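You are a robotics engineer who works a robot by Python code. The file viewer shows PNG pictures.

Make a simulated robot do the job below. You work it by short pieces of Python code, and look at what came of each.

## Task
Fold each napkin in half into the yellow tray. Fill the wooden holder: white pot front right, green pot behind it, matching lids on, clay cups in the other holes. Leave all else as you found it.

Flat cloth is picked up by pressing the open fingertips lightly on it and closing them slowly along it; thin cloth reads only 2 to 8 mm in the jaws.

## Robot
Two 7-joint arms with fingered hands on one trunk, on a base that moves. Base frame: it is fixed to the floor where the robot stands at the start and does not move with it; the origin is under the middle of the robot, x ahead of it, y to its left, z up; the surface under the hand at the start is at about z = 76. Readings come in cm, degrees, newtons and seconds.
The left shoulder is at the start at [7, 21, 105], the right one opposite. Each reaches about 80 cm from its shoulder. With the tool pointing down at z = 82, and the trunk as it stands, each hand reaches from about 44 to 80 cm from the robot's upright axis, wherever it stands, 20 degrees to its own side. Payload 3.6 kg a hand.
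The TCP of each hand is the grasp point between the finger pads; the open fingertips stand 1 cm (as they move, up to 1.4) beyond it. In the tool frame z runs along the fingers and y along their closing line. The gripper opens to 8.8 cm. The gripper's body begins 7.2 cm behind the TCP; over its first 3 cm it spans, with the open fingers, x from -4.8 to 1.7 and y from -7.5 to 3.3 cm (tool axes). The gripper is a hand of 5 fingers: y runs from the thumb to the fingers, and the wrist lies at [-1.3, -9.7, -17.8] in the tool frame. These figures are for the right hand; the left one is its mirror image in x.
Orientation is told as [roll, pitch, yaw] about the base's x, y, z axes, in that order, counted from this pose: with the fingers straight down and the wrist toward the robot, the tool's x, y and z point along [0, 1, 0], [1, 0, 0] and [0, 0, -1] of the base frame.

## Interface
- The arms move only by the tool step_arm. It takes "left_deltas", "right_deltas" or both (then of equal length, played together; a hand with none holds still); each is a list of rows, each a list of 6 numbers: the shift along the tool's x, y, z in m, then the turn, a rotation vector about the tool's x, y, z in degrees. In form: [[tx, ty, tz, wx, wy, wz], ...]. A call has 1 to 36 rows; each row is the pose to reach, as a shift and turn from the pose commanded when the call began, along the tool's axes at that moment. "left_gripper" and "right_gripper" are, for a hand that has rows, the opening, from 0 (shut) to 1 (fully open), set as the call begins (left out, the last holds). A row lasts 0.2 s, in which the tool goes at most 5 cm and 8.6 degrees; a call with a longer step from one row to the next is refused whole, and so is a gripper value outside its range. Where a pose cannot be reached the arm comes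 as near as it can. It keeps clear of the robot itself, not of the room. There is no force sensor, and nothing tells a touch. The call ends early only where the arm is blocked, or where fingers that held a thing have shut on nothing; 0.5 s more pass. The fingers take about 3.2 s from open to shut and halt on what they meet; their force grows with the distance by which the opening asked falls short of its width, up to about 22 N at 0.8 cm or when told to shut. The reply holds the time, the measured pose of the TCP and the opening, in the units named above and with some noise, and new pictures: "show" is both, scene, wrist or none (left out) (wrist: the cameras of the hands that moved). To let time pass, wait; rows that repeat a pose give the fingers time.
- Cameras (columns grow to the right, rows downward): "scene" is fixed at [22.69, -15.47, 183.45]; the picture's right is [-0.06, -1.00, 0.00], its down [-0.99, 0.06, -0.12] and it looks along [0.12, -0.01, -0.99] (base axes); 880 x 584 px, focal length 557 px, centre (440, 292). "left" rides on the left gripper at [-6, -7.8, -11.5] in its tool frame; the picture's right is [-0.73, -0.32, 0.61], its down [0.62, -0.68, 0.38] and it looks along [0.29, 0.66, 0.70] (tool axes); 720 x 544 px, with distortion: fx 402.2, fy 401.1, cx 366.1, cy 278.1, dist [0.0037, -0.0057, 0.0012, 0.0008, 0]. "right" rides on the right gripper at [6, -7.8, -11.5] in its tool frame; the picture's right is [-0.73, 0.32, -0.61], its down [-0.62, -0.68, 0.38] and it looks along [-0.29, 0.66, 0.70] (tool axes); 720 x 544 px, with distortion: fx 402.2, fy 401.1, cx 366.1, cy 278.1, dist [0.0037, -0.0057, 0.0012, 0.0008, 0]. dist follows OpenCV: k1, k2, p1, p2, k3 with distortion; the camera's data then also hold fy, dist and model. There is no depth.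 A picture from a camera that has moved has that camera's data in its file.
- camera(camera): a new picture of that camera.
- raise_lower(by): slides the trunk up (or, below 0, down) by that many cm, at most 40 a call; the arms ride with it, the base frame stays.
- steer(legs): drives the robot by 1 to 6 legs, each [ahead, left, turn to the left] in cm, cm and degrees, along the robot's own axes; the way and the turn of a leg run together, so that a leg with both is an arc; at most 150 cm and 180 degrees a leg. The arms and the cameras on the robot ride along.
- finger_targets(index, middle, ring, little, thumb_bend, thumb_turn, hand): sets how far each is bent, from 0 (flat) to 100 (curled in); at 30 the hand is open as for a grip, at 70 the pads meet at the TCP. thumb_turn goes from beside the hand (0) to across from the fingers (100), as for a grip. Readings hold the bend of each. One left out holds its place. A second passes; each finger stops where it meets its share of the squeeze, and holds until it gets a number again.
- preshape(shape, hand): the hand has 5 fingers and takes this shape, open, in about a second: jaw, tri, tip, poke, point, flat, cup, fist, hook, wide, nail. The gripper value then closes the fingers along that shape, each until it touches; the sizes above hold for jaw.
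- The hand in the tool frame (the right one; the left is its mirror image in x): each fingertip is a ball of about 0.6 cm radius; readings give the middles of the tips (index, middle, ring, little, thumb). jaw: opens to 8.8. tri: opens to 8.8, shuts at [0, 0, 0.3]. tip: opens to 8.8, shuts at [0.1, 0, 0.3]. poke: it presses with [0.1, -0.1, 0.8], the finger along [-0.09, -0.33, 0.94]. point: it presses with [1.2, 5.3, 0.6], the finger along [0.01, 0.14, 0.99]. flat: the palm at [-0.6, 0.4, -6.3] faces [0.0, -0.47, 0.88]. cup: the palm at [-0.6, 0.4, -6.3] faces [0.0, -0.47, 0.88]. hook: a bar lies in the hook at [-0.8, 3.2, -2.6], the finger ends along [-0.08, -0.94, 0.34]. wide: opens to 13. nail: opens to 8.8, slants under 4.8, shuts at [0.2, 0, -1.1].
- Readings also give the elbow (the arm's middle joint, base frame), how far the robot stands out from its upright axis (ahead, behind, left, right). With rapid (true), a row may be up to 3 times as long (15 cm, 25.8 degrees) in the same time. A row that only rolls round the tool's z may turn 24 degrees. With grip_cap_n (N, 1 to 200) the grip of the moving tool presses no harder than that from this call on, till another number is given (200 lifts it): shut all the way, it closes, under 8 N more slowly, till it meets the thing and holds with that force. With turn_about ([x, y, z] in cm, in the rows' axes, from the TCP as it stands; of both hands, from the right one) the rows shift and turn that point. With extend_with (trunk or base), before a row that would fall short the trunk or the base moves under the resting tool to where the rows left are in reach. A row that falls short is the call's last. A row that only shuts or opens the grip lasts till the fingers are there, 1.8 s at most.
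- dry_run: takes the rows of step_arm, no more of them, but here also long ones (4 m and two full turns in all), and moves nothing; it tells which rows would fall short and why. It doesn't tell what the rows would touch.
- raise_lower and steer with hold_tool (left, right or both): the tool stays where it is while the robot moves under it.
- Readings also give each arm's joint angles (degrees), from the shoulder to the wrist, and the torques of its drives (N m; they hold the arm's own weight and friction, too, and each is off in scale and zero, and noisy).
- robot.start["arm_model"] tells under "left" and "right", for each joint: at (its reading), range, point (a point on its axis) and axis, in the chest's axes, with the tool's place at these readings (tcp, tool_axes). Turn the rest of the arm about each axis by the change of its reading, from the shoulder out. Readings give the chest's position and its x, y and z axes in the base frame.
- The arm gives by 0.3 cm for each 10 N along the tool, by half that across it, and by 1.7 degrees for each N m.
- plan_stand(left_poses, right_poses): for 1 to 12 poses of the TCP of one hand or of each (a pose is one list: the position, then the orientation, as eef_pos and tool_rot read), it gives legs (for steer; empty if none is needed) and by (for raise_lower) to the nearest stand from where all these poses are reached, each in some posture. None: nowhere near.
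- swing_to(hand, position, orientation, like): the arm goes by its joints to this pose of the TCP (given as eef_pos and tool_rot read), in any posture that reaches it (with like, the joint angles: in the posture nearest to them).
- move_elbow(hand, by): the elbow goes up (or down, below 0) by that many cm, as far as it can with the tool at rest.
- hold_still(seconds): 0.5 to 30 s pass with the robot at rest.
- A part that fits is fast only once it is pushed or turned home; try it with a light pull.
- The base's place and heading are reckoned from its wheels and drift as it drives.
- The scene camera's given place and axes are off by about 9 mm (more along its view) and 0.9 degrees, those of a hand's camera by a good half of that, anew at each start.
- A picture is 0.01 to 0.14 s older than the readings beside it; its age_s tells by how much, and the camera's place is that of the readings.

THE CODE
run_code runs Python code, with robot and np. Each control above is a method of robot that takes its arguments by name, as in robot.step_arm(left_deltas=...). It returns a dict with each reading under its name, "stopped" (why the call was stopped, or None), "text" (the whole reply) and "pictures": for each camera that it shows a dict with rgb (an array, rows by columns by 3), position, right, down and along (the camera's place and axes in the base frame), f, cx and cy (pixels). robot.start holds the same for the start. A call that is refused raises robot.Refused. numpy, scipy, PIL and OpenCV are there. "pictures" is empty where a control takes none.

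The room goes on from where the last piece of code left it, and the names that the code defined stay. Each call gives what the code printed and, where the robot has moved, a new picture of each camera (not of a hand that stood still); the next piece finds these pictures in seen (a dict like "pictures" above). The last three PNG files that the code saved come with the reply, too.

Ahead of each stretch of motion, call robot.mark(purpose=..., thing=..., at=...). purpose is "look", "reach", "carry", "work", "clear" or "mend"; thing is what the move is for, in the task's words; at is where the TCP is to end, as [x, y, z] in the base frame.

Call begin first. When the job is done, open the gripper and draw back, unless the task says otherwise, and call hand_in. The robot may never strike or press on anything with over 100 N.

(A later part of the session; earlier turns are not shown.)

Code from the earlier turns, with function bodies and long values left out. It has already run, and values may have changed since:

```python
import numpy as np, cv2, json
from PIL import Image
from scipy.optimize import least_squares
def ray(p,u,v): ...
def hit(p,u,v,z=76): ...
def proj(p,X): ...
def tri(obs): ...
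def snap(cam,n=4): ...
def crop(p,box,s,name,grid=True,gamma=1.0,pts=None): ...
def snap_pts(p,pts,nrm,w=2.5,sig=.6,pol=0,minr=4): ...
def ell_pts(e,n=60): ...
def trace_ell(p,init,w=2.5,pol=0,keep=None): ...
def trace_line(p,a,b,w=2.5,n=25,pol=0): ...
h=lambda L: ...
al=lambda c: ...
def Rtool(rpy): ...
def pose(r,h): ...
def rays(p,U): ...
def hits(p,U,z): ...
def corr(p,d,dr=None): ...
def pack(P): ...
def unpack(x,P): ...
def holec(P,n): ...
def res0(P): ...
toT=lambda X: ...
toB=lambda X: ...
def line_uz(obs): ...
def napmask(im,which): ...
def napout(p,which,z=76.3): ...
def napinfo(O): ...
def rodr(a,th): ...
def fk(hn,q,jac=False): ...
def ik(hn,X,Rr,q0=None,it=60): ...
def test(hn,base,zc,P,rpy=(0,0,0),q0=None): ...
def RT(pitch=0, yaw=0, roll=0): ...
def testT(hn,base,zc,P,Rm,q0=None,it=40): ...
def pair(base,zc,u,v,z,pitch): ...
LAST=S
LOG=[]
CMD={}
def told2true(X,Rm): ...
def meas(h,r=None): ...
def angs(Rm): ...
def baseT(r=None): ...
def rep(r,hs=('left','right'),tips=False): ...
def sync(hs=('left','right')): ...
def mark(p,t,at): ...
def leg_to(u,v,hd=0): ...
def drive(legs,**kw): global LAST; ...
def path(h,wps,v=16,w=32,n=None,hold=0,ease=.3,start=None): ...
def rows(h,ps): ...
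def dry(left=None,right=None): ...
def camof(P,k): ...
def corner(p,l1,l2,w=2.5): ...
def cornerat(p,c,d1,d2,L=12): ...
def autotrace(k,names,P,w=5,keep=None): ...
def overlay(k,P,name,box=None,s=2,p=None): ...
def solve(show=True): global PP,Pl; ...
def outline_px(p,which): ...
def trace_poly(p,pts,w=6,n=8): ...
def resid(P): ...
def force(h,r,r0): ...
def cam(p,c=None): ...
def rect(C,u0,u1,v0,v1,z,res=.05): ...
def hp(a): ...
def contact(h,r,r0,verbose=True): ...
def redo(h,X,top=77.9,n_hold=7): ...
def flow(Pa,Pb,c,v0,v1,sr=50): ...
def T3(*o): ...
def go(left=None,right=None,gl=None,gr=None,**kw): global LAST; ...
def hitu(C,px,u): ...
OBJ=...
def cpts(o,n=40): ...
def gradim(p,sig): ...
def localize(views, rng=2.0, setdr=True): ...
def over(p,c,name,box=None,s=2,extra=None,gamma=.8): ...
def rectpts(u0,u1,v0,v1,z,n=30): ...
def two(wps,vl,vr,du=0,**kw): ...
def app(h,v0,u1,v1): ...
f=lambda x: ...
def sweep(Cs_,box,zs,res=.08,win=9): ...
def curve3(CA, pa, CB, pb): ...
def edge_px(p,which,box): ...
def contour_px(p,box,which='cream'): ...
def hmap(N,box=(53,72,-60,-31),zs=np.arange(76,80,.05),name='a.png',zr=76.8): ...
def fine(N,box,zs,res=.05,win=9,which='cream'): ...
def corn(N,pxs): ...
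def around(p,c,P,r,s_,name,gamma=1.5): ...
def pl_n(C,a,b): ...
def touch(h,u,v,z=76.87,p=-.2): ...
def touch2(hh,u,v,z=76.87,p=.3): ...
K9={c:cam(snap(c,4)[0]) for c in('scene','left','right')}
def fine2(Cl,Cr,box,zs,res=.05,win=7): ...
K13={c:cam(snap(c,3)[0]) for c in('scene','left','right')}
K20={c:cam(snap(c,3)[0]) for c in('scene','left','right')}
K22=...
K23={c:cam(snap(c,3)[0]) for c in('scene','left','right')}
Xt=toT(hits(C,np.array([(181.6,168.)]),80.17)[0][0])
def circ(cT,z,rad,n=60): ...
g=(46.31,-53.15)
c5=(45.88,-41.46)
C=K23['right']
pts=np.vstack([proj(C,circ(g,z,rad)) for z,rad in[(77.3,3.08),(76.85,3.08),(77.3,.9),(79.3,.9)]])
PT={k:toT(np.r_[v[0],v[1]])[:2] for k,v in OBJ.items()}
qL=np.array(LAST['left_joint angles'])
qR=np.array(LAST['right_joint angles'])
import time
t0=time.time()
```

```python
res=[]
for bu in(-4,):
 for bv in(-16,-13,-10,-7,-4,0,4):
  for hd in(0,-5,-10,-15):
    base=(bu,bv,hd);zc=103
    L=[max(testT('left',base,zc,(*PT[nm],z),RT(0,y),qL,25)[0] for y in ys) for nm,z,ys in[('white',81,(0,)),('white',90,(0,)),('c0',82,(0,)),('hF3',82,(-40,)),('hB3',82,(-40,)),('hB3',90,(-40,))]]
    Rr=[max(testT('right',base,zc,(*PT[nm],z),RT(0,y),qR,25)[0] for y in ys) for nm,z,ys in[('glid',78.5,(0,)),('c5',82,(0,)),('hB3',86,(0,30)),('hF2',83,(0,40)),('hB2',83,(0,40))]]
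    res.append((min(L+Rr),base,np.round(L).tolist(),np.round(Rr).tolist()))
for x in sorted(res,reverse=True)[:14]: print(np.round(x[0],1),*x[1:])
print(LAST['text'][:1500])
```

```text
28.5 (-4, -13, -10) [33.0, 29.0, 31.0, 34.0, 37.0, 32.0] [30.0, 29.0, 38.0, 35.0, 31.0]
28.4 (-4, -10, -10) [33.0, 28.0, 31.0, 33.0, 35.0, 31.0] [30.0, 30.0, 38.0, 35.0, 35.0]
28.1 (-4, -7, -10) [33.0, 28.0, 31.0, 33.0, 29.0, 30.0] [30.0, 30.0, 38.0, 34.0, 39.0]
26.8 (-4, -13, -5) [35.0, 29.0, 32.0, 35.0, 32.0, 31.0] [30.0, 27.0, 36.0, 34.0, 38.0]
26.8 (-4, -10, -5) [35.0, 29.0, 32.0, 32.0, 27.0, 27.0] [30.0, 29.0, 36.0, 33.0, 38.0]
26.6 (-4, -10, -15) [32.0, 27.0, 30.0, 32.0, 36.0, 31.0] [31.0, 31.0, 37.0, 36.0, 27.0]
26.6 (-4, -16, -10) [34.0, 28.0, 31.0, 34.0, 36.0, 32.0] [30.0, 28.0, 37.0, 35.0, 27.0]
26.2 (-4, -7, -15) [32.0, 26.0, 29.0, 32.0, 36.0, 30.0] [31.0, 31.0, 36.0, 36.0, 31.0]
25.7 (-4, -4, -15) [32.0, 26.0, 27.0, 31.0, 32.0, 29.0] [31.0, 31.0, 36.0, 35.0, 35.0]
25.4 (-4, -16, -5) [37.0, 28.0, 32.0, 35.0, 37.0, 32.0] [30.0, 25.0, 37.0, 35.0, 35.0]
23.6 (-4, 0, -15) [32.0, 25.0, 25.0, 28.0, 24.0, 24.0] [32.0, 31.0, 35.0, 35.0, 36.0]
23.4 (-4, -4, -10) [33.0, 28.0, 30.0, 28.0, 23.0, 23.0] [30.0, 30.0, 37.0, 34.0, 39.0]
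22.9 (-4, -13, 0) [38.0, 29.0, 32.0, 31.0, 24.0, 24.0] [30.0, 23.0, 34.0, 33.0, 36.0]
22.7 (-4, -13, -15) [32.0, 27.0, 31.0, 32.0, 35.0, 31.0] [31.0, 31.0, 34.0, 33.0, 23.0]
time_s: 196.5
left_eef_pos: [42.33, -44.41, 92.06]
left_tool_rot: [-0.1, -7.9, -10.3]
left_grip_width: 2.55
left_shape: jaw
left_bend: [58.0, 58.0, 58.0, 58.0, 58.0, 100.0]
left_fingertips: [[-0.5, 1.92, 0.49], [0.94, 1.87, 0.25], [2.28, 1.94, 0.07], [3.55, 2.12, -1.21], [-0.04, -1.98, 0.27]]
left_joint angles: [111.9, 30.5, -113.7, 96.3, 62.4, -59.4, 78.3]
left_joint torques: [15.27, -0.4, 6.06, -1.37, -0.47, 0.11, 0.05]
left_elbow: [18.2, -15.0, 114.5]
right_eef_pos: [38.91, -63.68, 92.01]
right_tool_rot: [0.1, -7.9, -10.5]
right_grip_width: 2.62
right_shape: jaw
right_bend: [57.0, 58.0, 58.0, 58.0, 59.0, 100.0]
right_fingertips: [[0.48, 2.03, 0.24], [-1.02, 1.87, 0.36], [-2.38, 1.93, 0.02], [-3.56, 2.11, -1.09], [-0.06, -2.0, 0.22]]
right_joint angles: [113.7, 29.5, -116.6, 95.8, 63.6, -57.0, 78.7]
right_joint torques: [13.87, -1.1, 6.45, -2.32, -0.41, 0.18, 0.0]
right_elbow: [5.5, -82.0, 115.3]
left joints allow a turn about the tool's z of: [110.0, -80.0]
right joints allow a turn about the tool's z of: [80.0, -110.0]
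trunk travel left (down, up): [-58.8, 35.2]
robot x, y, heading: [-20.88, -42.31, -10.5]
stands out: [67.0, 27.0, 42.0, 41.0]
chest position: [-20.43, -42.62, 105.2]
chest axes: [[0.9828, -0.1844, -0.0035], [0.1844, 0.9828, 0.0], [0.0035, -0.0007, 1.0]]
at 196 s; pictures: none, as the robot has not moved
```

```python
res=[]
for bu in(-9,-8,-7,-6):
 for bv,hd in((-10,-5),(-7,-5),(-7,-8),(-4,-10),(-10,-2)):
    base=(bu,bv,hd);zc=103
    L=[testT('left',base,zc,(*(PT[nm]+[du,0]),z),RT(0,y),qL,30)[0] for nm,z,y,du in[('white',81,0,0),('white',81,15,0),('white',90,0,-2),('wlid',78.5,0,0),('hF3',82,-40,0),('hB3',82,-40,0),('hB3',90,-40,0)]]
    print(base,np.round(L).tolist())
Cs=K23['scene']
for z in(95,105,115): print(z,np.round(toT(hits(Cs,np.array([(600,547.),(680,555)]),z)[0]),1).tolist())
crop(K22['scene'],(440,400,760,584),4,'a.png',gamma=.6)
crop(K20['scene'],(440,400,760,584),4,'b.png',gamma=.6)
```

```text
(-9, -10, -5) [19.0, 29.0, 28.0, 35.0, 30.0, 18.0, 18.0]
(-9, -7, -5) [30.0, 34.0, 29.0, 33.0, 24.0, 8.0, 7.0]
(-9, -7, -8) [38.0, 34.0, 29.0, 35.0, 29.0, 18.0, 17.0]
(-9, -4, -10) [37.0, 33.0, 28.0, 34.0, 26.0, 13.0, 12.0]
(-9, -10, -2) [-1.0, 9.0, 27.0, 24.0, 25.0, 10.0, 9.0]
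(-8, -10, -5) [32.0, 35.0, 29.0, 36.0, 30.0, 21.0, 21.0]
(-8, -7, -5) [37.0, 34.0, 29.0, 35.0, 25.0, 13.0, 13.0]
(-8, -7, -8) [37.0, 34.0, 29.0, 35.0, 29.0, 20.0, 20.0]
(-8, -4, -10) [36.0, 33.0, 28.0, 34.0, 27.0, 17.0, 16.0]
(-8, -10, -2) [20.0, 29.0, 28.0, 35.0, 26.0, 14.0, 14.0]
(-7, -10, -5) [38.0, 35.0, 29.0, 36.0, 31.0, 23.0, 23.0]
(-7, -7, -5) [37.0, 34.0, 29.0, 35.0, 26.0, 16.0, 16.0]
(-7, -7, -8) [36.0, 34.0, 29.0, 35.0, 30.0, 22.0, 22.0]
(-7, -4, -10) [35.0, 32.0, 28.0, 33.0, 27.0, 19.0, 19.0]
(-7, -10, -2) [32.0, 35.0, 29.0, 36.0, 27.0, 17.0, 17.0]
(-6, -10, -5) [37.0, 35.0, 29.0, 35.0, 31.0, 24.0, 24.0]
(-6, -7, -5) [37.0, 34.0, 29.0, 34.0, 26.0, 18.0, 18.0]
(-6, -7, -8) [36.0, 33.0, 28.0, 34.0, 30.0, 24.0, 24.0]
(-6, -4, -10) [35.0, 31.0, 27.0, 33.0, 28.0, 21.0, 21.0]
(-6, -10, -2) [38.0, 35.0, 29.0, 36.0, 27.0, 19.0, 19.0]
95 [[0.8, -38.5, 95.0], [1.2, -50.6, 95.0]]
105 [[3.5, -35.5, 105.0], [3.8, -46.2, 105.0]]
115 [[6.2, -32.5, 115.0], [6.5, -41.8, 115.0]]
at 196 s; pictures: a.png, b.png
```

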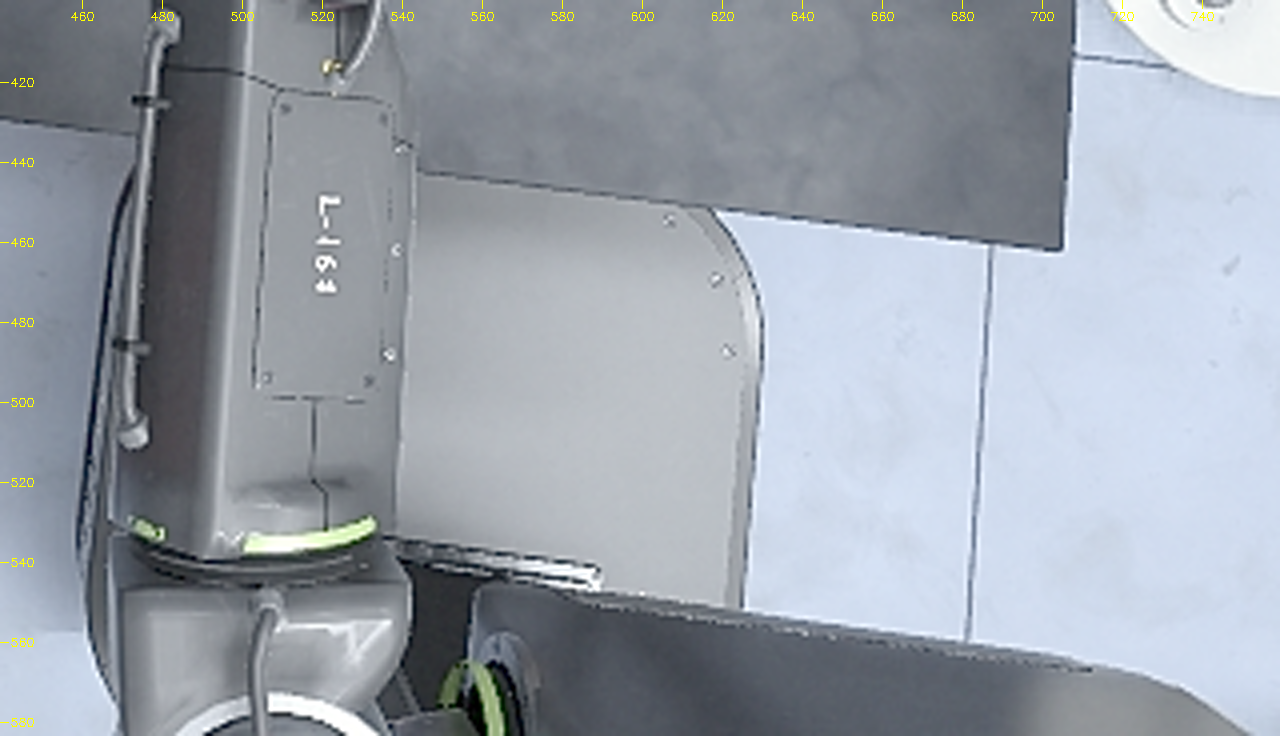

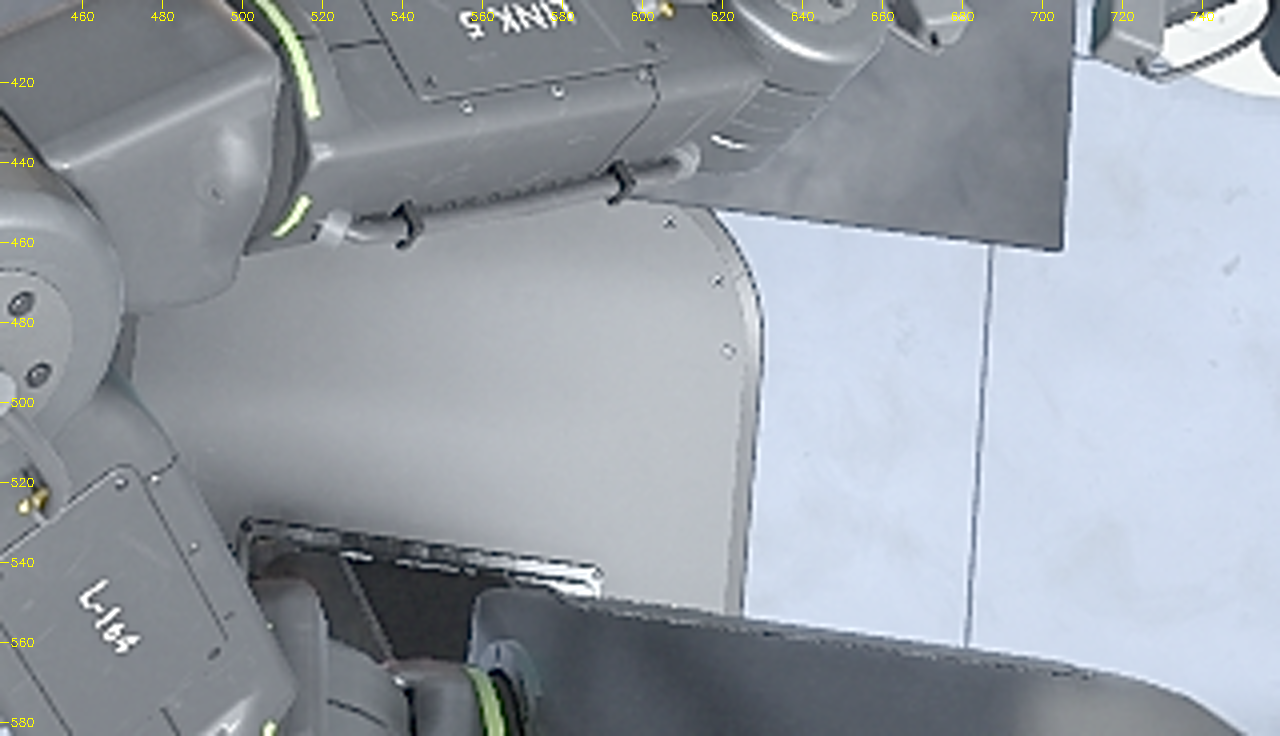

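```python
lg=leg_to(-7.5,-9.5,-6);print(lg)
mark('reach','white pot',(55.7,-6.8,92))
r=drive([lg])
rep(r)
LAST=robot.preshape(shape='tri',hand='left');LOG.append(LAST)
rep(LAST,tips=True)
K24={c:snap(c,3)[0] for c in('scene','left','right')}
```

```text
[3.2786744767262515, 35.02893413016052, -5.8168009759159744]
t 199.2 stopped None base [-8.39 -8.57 -6.18] chest z 105.2
  left [55.38 -5.29 92.03] p/y/r [ 7.8  -5.38 -0.2 ] w 2.55 q [112.0, 30.0, -114.0, 96.0, 62.0, -59.0, 78.0] tq [16.04, 0.24, 6.08, -1.07, -0.48, 0.09, 0.08]
     off cmd [0. 0. 0.]
  right [ 53.62 -24.77  91.99] p/y/r [ 7.9  -5.58  0.1 ] w 2.62 q [114.0, 30.0, -116.0, 96.0, 64.0, -57.0, 79.0] tq [14.66, -0.44, 6.32, -1.91, -0.47, 0.03, 0.03]
     off cmd [0. 0. 0.]
t 200.1 stopped None base [-8.39 -8.57 -6.18] chest z 105.2
  left [55.36 -5.37 92.06] p/y/r [ 7.9  -5.38 -0.1 ] w 8.21 q [112.0, 30.0, -114.0, 96.0, 62.0, -59.0, 78.0] tq [15.42, -0.19, 6.06, -1.5, -0.46, 0.13, 0.04]
     off cmd [-0.02 -0.07  0.03]
     tips [[-0.75, 4.89, 0.28], [0.62, 4.9, 0.42], [2.18, -0.55, -4.13], [2.95, -0.69, -4.63], [0.06, -4.91, 0.13]] [31.0, 31.0, 92.0, 92.0, 33.0, 98.0]
  right [ 53.6  -24.84  92.  ] p/y/r [ 7.9  -5.58  0.1 ] w 2.62 q [114.0, 30.0, -117.0, 96.0, 64.0, -57.0, 79.0] tq [14.17, -0.66, 6.31, -2.0, -0.42, 0.11, 0.03]
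     off cmd [-0.02 -0.06  0.01]
     tips [[0.48, 2.03, 0.24], [-1.02, 1.87, 0.36], [-2.38, 1.93, 0.02], [-3.56, 2.11, -1.09], [-0.06, -2.0, 0.22]] [57.0, 58.0, 58.0, 58.0, 59.0, 100.0]
at 200 s; pictures: scene, right, left
```

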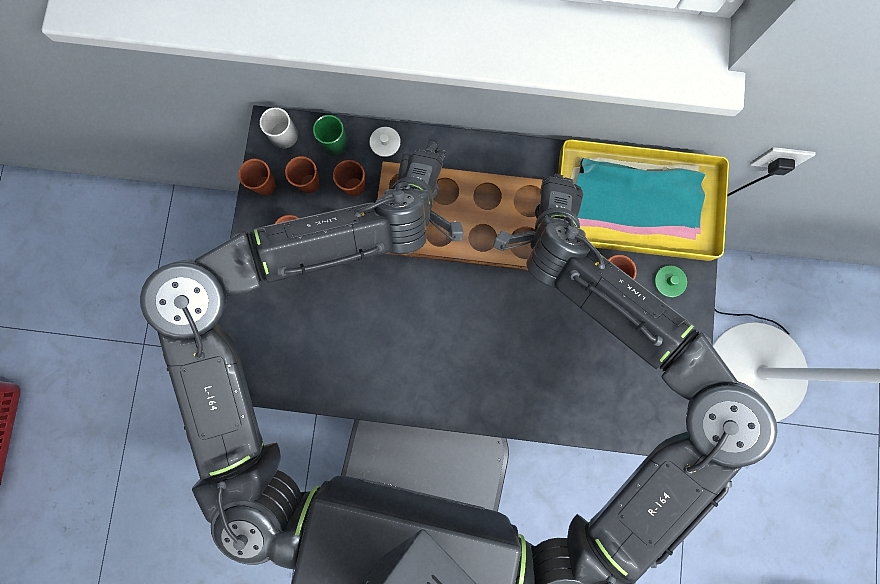

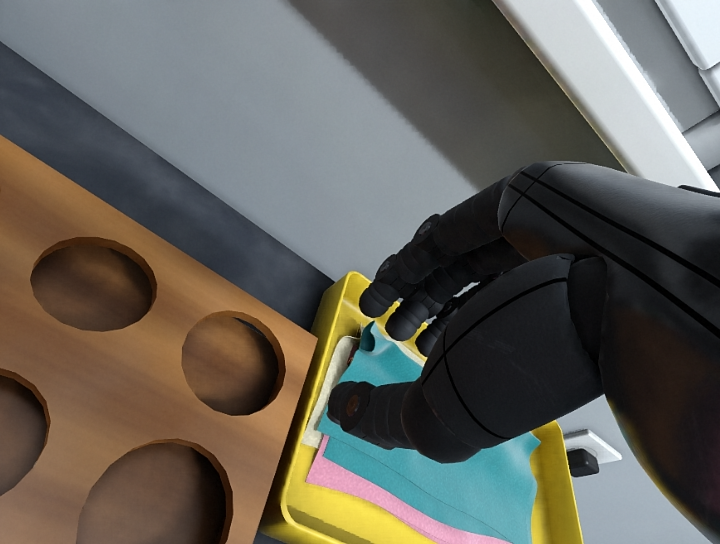

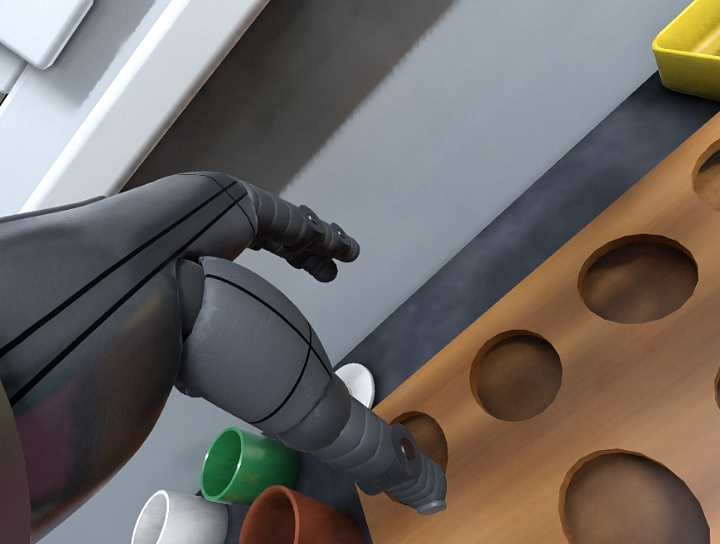

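```python
localize([(K24['left'],'left',['hB1','hB2','hF2','green']),(K24['right'],'right',['hB2','hB3','hF3'])])
rep(LAST)
over(K24['left'],'left','a.png',box=(100,200,720,544),s=2)
over(K24['right'],'right','b.png',box=(0,200,400,544),s=3)
for c,ns in(('left',['hB1','hB2','hF2','green']),('right',['hB2','hB3','hF3'])): print(c,localize([(K24[c],c,ns)],setdr=False,rng=.4))
```

```text
drift [0.62 0.71 0.41] sd [0.01 0.01 0.03] median px 0.23
t 200.1 stopped None base [-8.28 -9.11 -5.99] chest z 105.2
  left [55.46 -5.68 92.06] p/y/r [ 7.9  -5.19 -0.1 ] w 8.21 q [112.0, 30.0, -114.0, 96.0, 62.0, -59.0, 78.0] tq [15.42, -0.19, 6.06, -1.5, -0.46, 0.13, 0.04]
     off cmd [-0.02 -0.07  0.03]
  right [ 53.76 -25.16  92.  ] p/y/r [ 7.9  -5.39  0.1 ] w 2.62 q [114.0, 30.0, -117.0, 96.0, 64.0, -57.0, 79.0] tq [14.17, -0.66, 6.31, -2.0, -0.42, 0.11, 0.03]
     off cmd [-0.02 -0.06  0.01]
drift [0.62 0.7  0.45] sd [0.01 0.02 0.05] median px 0.21
left [0.62 0.7  0.45]
drift [0.62 0.72 0.37] sd [0.02 0.03 0.07] median px 0.2
right [0.62 0.72 0.37]
at 200 s; pictures: a.png, b.png
```

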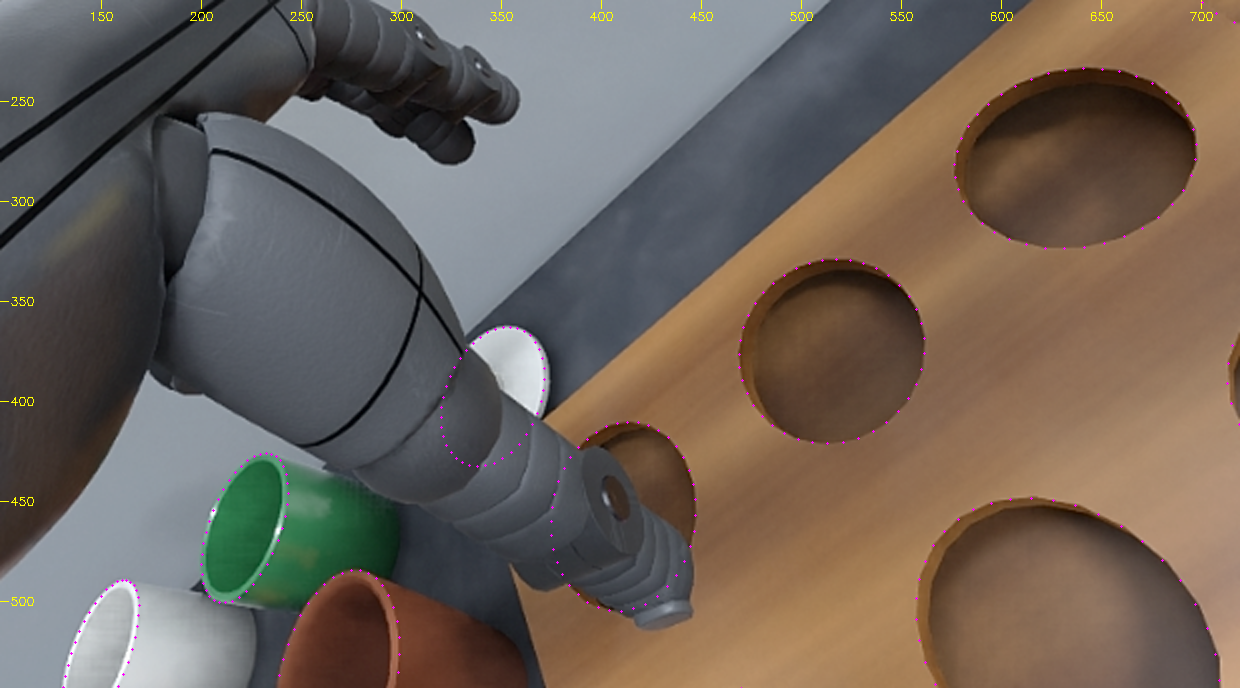

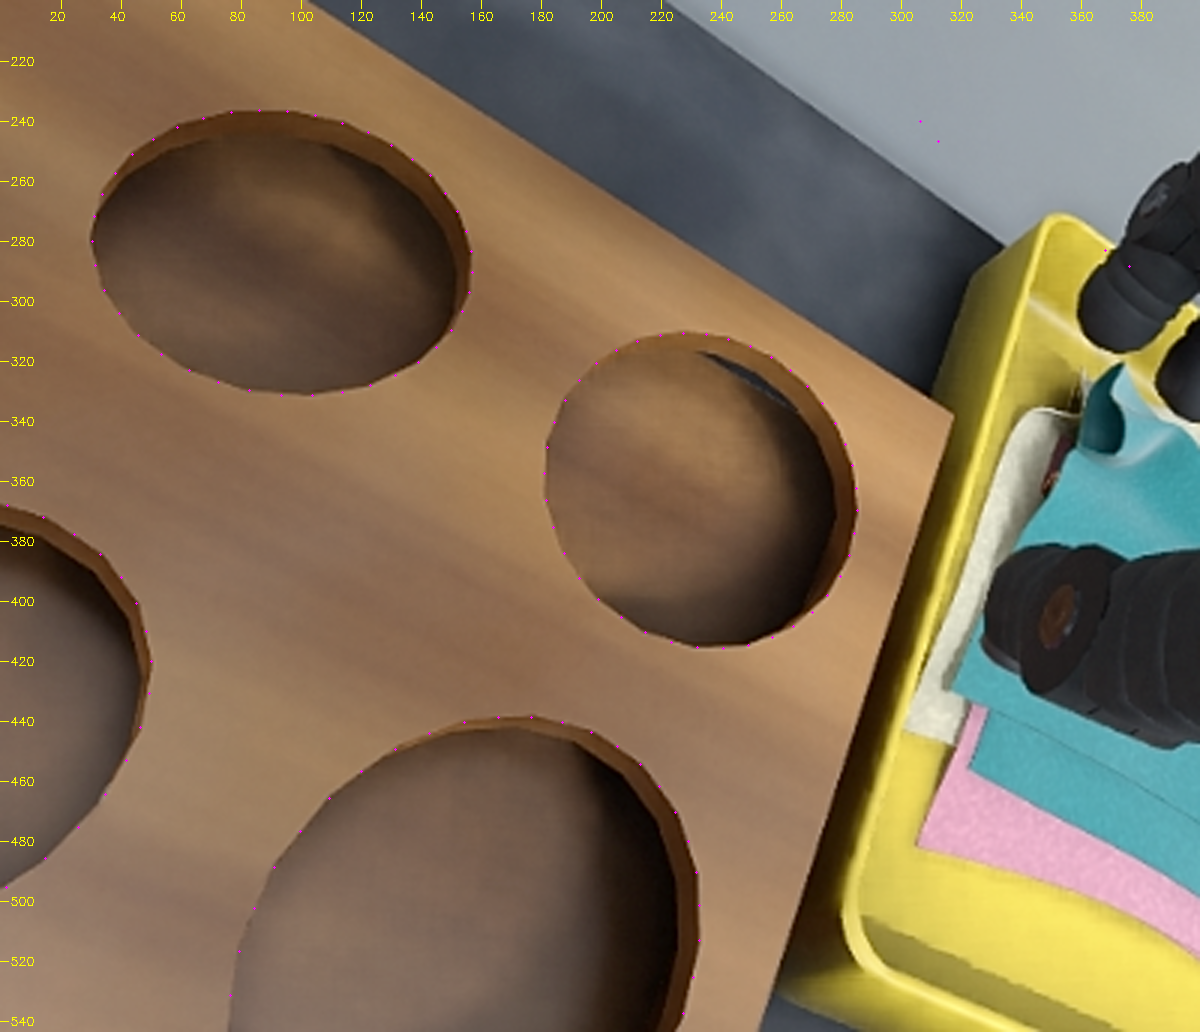

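```python
w=PT['white']
a=path('left',[((61,14,91.5),RT(3,-2)),((65.2,25,88.3),RT(0,0)),((w[0],w[1],84.6),RT(0,0))],v=18,ease=.25)
pl=a+path('left',[((w[0],w[1],81.2),RT(0,0))],n=4,start=a[-1])
# one flowing path
pl=path('left',[((61,14,91.5),RT(3,-2)),((65.2,25,88.5),RT(0,0)),((w[0],w[1],85),RT(0,0)),((w[0],w[1],81.2),RT(0,0))],n=18,ease=.35)
pr=path('right',[((41,-44,92),RT(0,25))],n=12)
print([np.round(p,1).tolist() for p,q in pl])
t=dry(pl,pr+[pr[-1]]*6);print(t[:400])
```

```text
[[55.5, -5.3, 92.0], [55.7, -4.5, 92.0], [56.1, -3.1, 92.0], [56.5, -1.2, 92.0], [57.1, 1.2, 92.0], [58.0, 4.1, 91.9], [58.9, 7.4, 91.8], [59.9, 10.6, 91.7], [61.0, 13.9, 91.5], [62.1, 17.4, 91.1], [63.2, 21.0, 90.4], [64.5, 23.9, 89.3], [65.6, 25.4, 87.9], [66.7, 26.2, 85.5], [66.7, 26.2, 83.7], [66.7, 26.2, 82.3], [66.7, 26.2, 81.5], [66.7, 26.2, 81.2]]
every row is in reach
left fingertips at the last pose, as now bent (base frame): [[74.6, 11.3, 81.1], [75.0, 12.8, 81.0], [69.7, 15.2, 85.7], [69.8, 16.2, 86.4], [65.0, 13.9, 81.2]]
right fingertips at the last pose, as now bent (base frame): [[33.6, -50.3, 91.7], [33.9, -51.8, 91.7], [34.2, -53.0, 92.0], [34.7, -54.2, 93.1], [29.8, -51.8, 91.8]]
at 200 s; pictures: scene
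```

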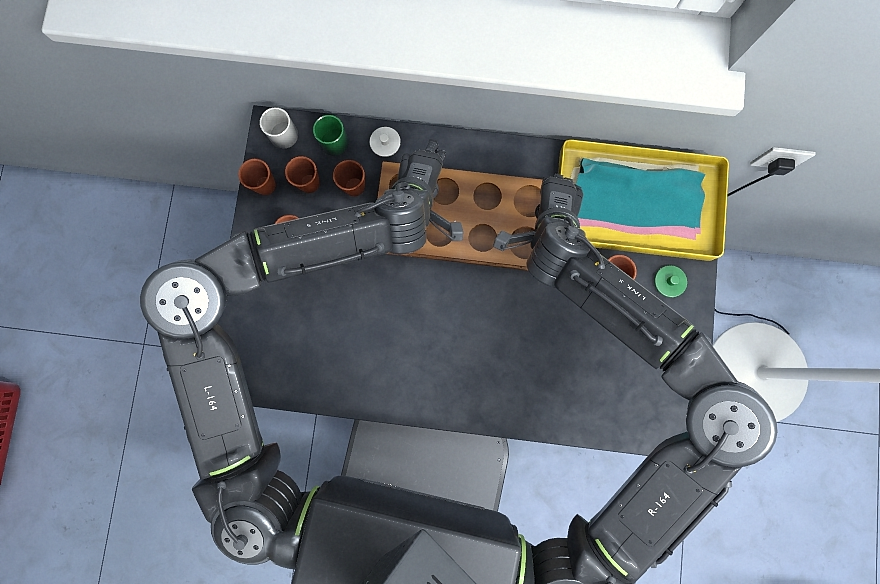

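```python
mark('reach','white pot',(w[0],w[1],81.2))
r=go(pl,pr,gl=.9,show='both')
rep(r,tips=True)
N={c:snap(c,3)[0] for c in('left',)}
over(N['left'],'left','a.png',box=(200,150,720,544),s=2)
```

```text
t 204.6 stopped None base [-8.28 -9.11 -5.99] chest z 105.22
  left [66.81 26.19 81.25] p/y/r [ 0.1   0.01 -0.1 ] w 7.96 q [89.0, 41.0, -106.0, 40.0, 99.0, -42.0, 5.0] tq [16.43, 0.24, 4.36, -1.06, 0.02, 0.51, 0.0]
     off cmd [0.09 0.01 0.05]
     tips [[-0.78, 4.52, 0.39], [0.69, 4.52, 0.26], [2.07, -0.57, -4.6], [3.0, -0.71, -5.21], [0.0, -4.56, 0.26]] [33.0, 34.0, 95.0, 96.0, 34.0, 98.0]
  right [ 40.95 -44.05  92.  ] p/y/r [-0.   24.91  0.2 ] w 2.62 q [122.0, 72.0, -119.0, 108.0, 97.0, -52.0, 4.0] tq [9.17, -4.86, 6.71, -1.03, 0.03, 0.51, 0.04]
     off cmd [-0.05 -0.05  0.  ]
     tips [[0.48, 2.03, 0.24], [-1.02, 1.87, 0.36], [-2.38, 1.93, 0.02], [-3.56, 2.11, -1.09], [-0.06, -2.0, 0.22]] [57.0, 58.0, 58.0, 58.0, 59.0, 100.0]
  !! ["left joints allow a turn about the tool's z of: [10.0, -60.0]", "right joints allow a turn about the tool's z of: [100.0, -70.0]"]
at 205 s; pictures: scene, right, left, a.png
```

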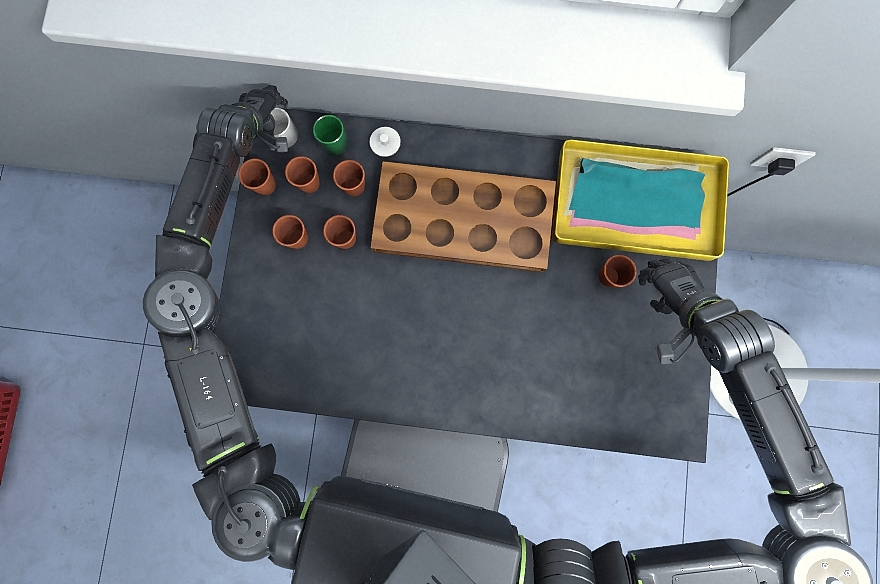

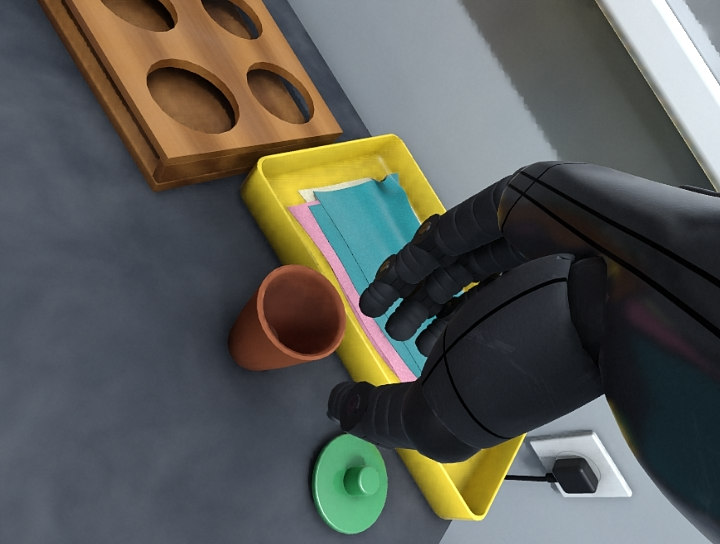

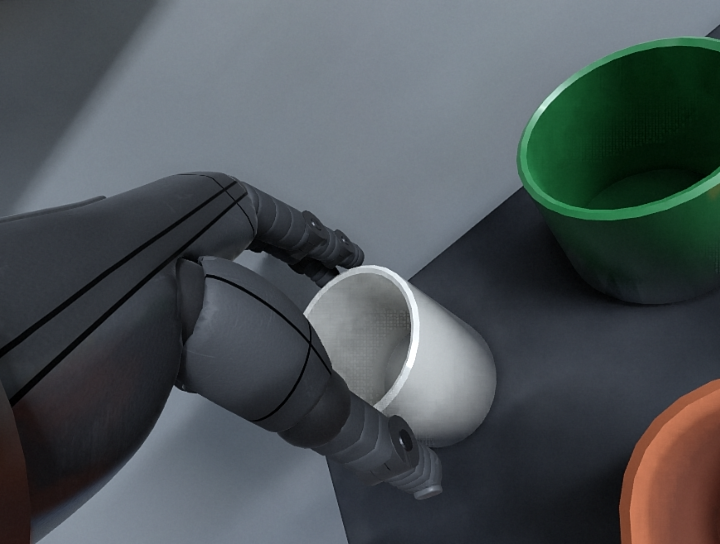

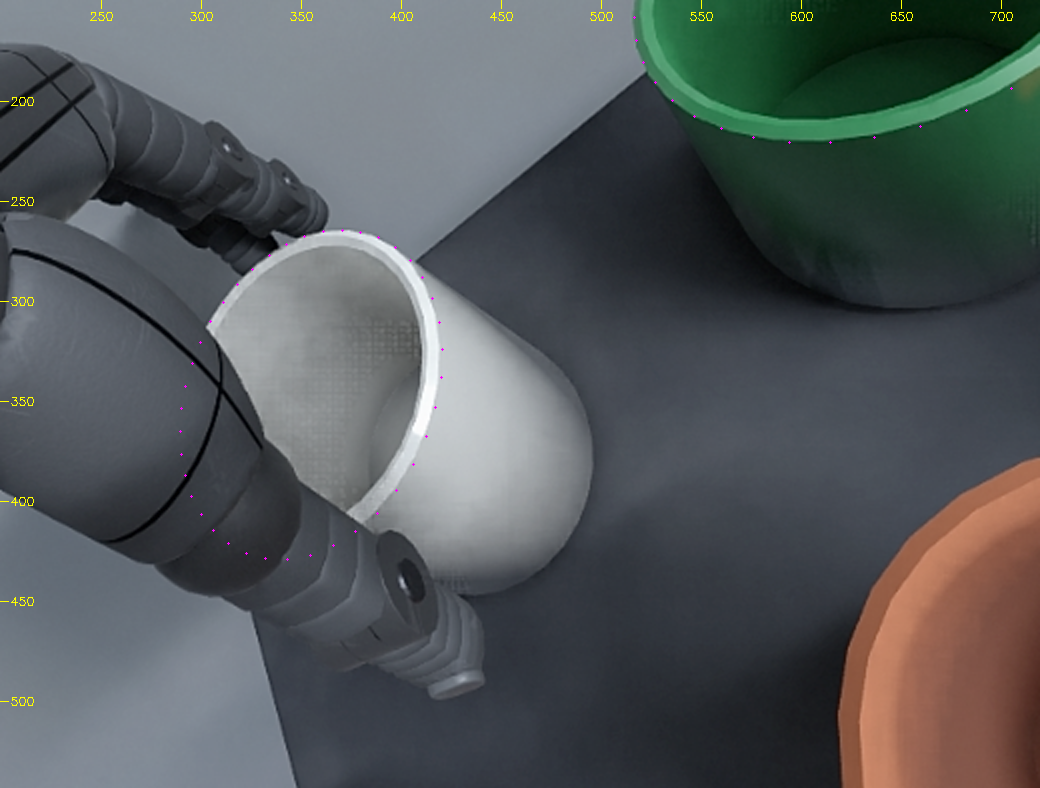

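```python
W0=cam(snap('left',4)[0]);W0m=meas('left',robot.camera(camera='left')) if False else meas('left')
mark('reach','white pot',(w[0],w[1],81.2))
r=go([CMD['left']]*2,gl=0,grip_cap_n=12,show='wrist')
rep(r,hs=('left',),tips=True)
W1=cam(snap('left',4)[0])
pts=np.vstack([proj(W1,circ(w,z,rad)) for z,rad in[(82.37,2.91),(82.37,2.62),(75.95,2.65)]])
crop(W1,(270,230,520,480),4,'a.png',pts=pts,gamma=.8)
pts=np.vstack([proj(W0,circ(w,z,rad)) for z,rad in[(82.37,2.91),(82.37,2.62),(75.95,2.65)]])
crop(W0,(270,230,520,480),4,'b.png',pts=pts,gamma=.8)
```

```text
t 207.2 stopped None base [-8.28 -9.11 -5.99] chest z 105.22
  left [66.76 26.16 81.24] p/y/r [ 0.1   0.01 -0.1 ] w 5.05 q [89.0, 42.0, -106.0, 41.0, 99.0, -42.0, 6.0] tq [17.23, 1.06, 4.39, -0.85, -0.02, 0.53, 0.05]
     off cmd [ 0.05 -0.02  0.04]
     tips [[-0.65, 2.96, 0.33], [0.73, 2.85, 0.33], [2.1, -0.56, -5.31], [3.12, -0.66, -5.72], [-0.08, -3.42, 0.33]] [49.0, 49.0, 100.0, 100.0, 46.0, 99.0]
  !! ["left joints allow a turn about the tool's z of: [10.0, -60.0]"]
at 207 s; pictures: scene, left, a.png, b.png
```

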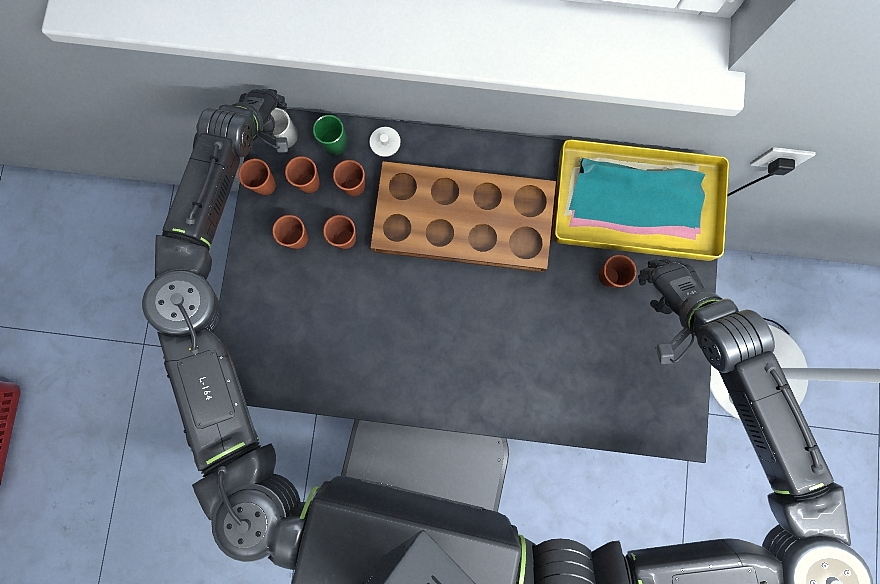

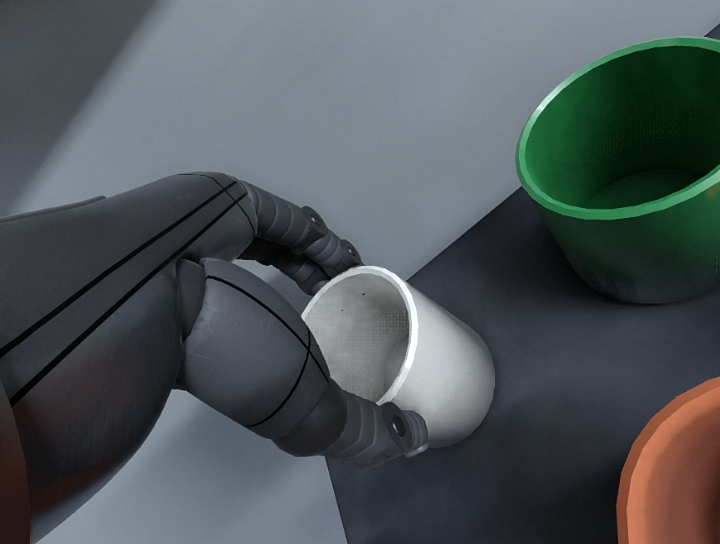

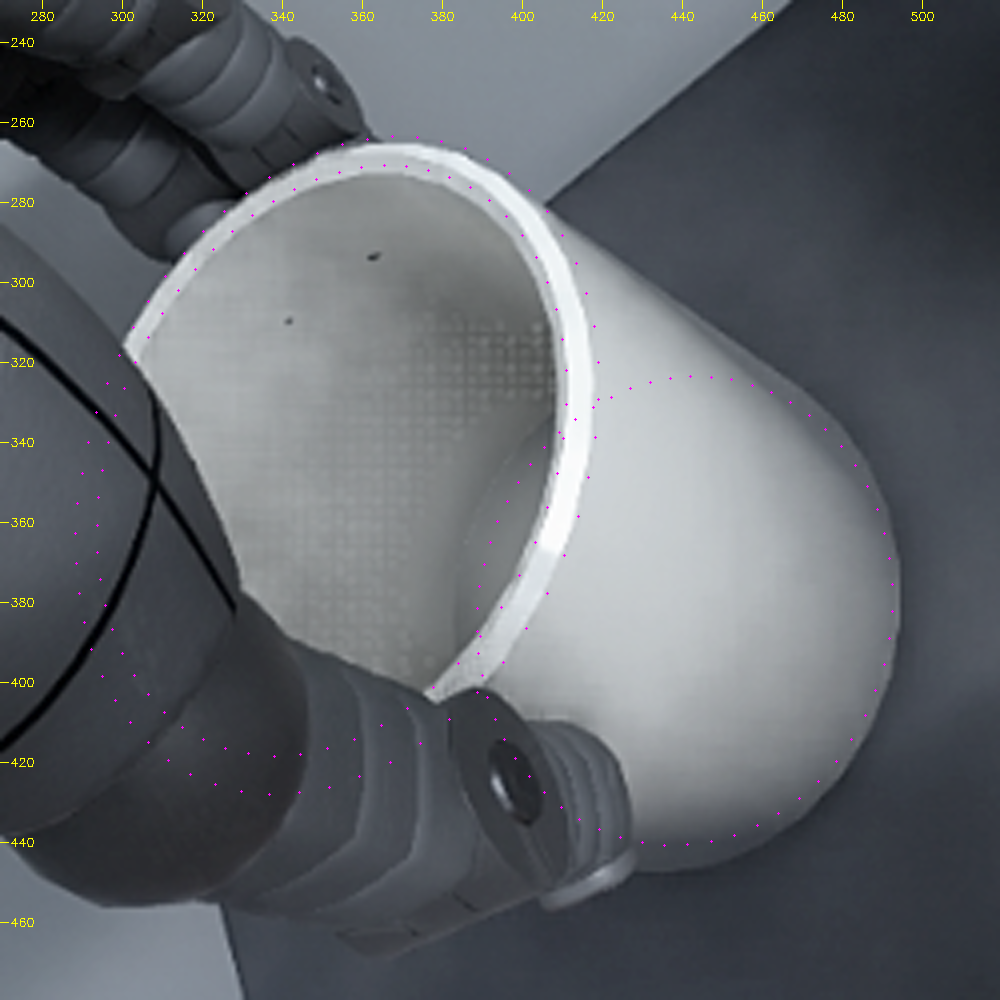

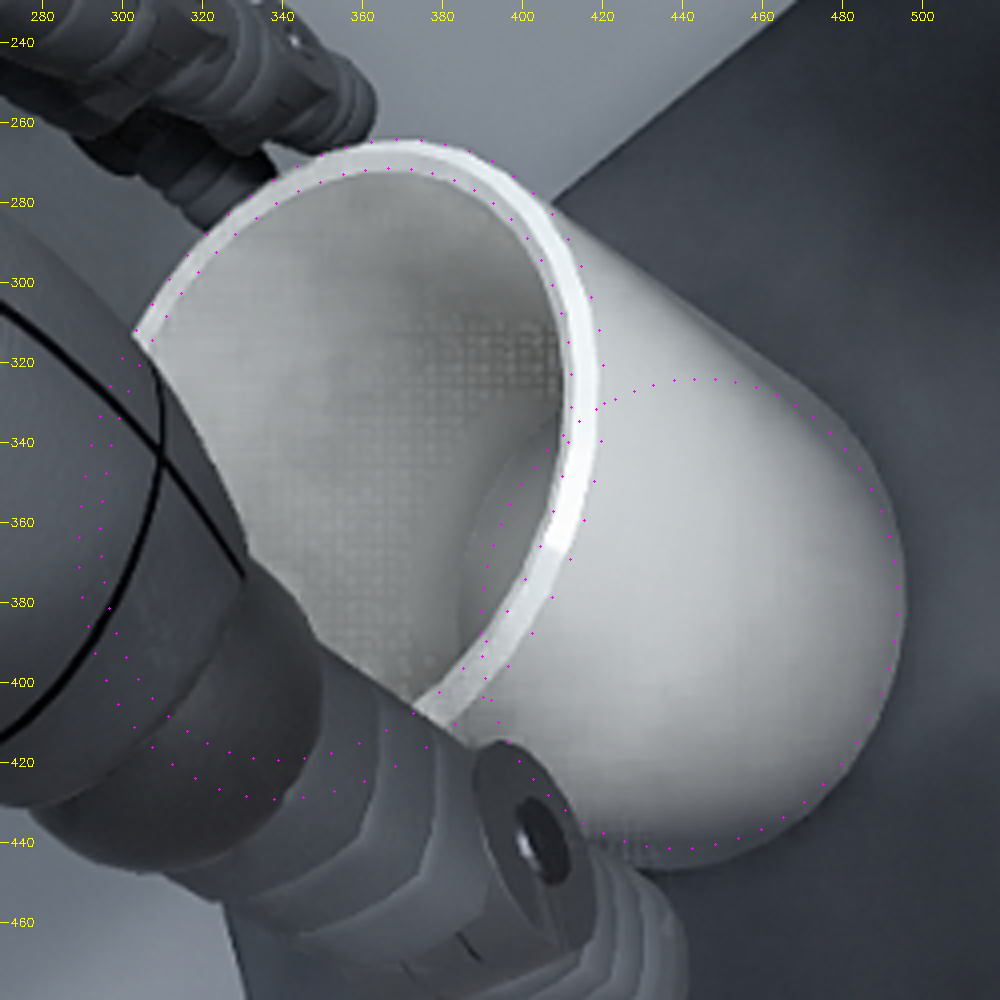

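```python
from matplotlib.path import Path as MPath
from scipy.spatial import ConvexHull
def vcirc(X,ax,hh,rad,n=72):
    ax=np.array(ax,float);ax/=np.linalg.norm(ax);e1=np.cross([0,1,0],ax);e1/=np.linalg.norm(e1);e2=np.cross(ax,e1)
    t=np.linspace(0,2*np.pi,n,endpoint=False)
    return toB(np.array(X)+hh*ax+rad*(np.cos(t)[:,None]*e1+np.sin(t)[:,None]*e2))
def vcurves(C,x,M):
    # x: u,v,z of the reference point (rim centre), lean of the axis toward u and v
    X=x[:3];ax=[x[3],x[4],1.]
    cs=[proj(C,vcirc(X,ax,hh,rad,180)) for hh,rad in M['rings']]
    P=np.vstack([proj(C,vcirc(X,ax,hh,rad,120)) for hh,rad in M['prof']]);hl=P[ConvexHull(P).vertices]
    return cs+[hl]
def resample(P,step=3):
    P=np.vstack([P,P[:1]]);d=np.r_[0,np.cumsum(np.linalg.norm(np.diff(P,axis=0),axis=1))];t=np.arange(0,d[-1],step)
    Q=np.c_[np.interp(t,d,P[:,0]),np.interp(t,d,P[:,1])];T=np.roll(Q,-1,0)-np.roll(Q,1,0);Nn=np.c_[T[:,1],-T[:,0]];return Q,Nn/np.linalg.norm(Nn,axis=1)[:,None]
def sdist(P,Q):
    A=P;B=np.roll(P,-1,0);D=B-A;t=np.clip(((Q[:,None]-A)*D).sum(2)/((D*D).sum(1)+1e-12),0,1);V=Q[:,None]-(A+t[...,None]*D);dd=np.linalg.norm(V,axis=2);i=dd.argmin(1);k=np.arange(len(Q))
    return dd[k,i]*np.sign(V[k,i,0]*D[i,1]-V[k,i,1]*D[i,0])
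def vfit(views,x0,M,ws=(4,2.5,1.5),prior=(1,1,.3,.1,.1),name=None,upd=None,p0=(),box=None):
    # views: [(camera, [polygons to leave out])]
    x=np.r_[np.array(x0,float),p0];xi=x.copy();pr_=np.r_[prior,[.3]*len(p0)]
    MM=lambda y:(upd(y[5:]) if upd else M)
    for ww in ws:
        obs=[]
        for C,ex in views:
            cv=vcurves(C,x,MM(x));o=[]
            for j,P in enumerate(cv):
                Q,Nn=resample(P,3 if C['cam']!='scene' else 1.5);m=np.ones(len(Q),bool)
                for poly in ex: m&=~MPath(poly).contains_points(Q)
                if j==len(cv)-1 and len(cv)>1: m&=abs(sdist(cv[0],Q))>4
                o.append(snap_pts(C,Q[m],Nn[m],ww,pol=0,minr=4) if m.sum() else np.zeros((0,2)))
            obs.append(o)
        def f(y):
            R=[sdist(P,Q) for (C,ex),o in zip(views,obs) for P,Q in zip(vcurves(C,y,MM(y)),o) if len(Q)]
            return np.concatenate(R+[(y-xi)/pr_])
        o_=least_squares(f,x,loss='cauchy',f_scale=.5,diff_step=None,x_scale=np.r_[1,1,1,.2,.2,[1]*len(p0)]);x=o_.x
    sd=np.sqrt(np.diag(np.linalg.inv(o_.jac.T@o_.jac)))*.5
    print('fit',np.round(x[:3],2),'lean deg',np.round(np.degrees(x[3:5]),1),np.round(x[5:],2),'sd',np.round(np.r_[sd[:3],np.degrees(sd[3:5])],2),'med px',np.median(abs(o_.fun)).round(2),'n',len(o_.fun))
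    if name:
        ims=[]
        for (C,ex),o in zip(views,obs):
            cv=vcurves(C,x,MM(x));P=np.vstack(cv);c=(P.min(0)+P.max(0))/2;hw=int((P.max(0)-P.min(0)).max()/2+25);sc=700/(2*hw)
            A=np.array([[sc,0,sc*(hw-c[0])],[0,sc,sc*(hw-c[1])]]);im=cv2.warpAffine((255*(C['rgb']/255.)**.7).astype(np.uint8),A,(700,700),flags=cv2.INTER_CUBIC)
            for Pc in cv:
                for q in resample(Pc,6/sc*1.5)[0]: cv2.circle(im,tuple(np.round(A@np.r_[q,1]).astype(int).tolist()),1,(255,0,255),-1)
            for Q in o:
                for q in Q: cv2.circle(im,tuple(np.round(A@np.r_[q,1]).astype(int).tolist()),1,(0,255,255),-1)
            ims.append(im)
        Image.fromarray(np.hstack(ims)).save(name)
    return x
def potM(p=(2.88,2.59,2.84)):
    return dict(rings=[(0,p[0]),(0,p[1])],prof=[(0,p[0]),(-6.05,p[2]),(-6.3,p[2]-.1),(-6.42,p[2]-.3)])
THL=[np.array([(0,150),(260,170),(262,240),(300,305),(318,325),(338,372),(352,385),(392,394),(432,402),(446,440),(446,544),(0,544)])]
x=vfit([(W0,THL)],[w[0],w[1],82.37,0,0],None,prior=(1,1,.01,.001,.001),upd=potM,p0=(2.88,2.59,2.84),name='a.png')
POT=potM(x[5:])
x1=vfit([(W1,THL)],x[:5],POT,name='b.png')
```

```text
Traceback (most recent call last):
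  File "code114", line 1, in <module>
    from matplotlib.path import Path as MPath
ModuleNotFoundError: No module named 'matplotlib'
at 207 s; pictures: none, as the robot has not moved
```

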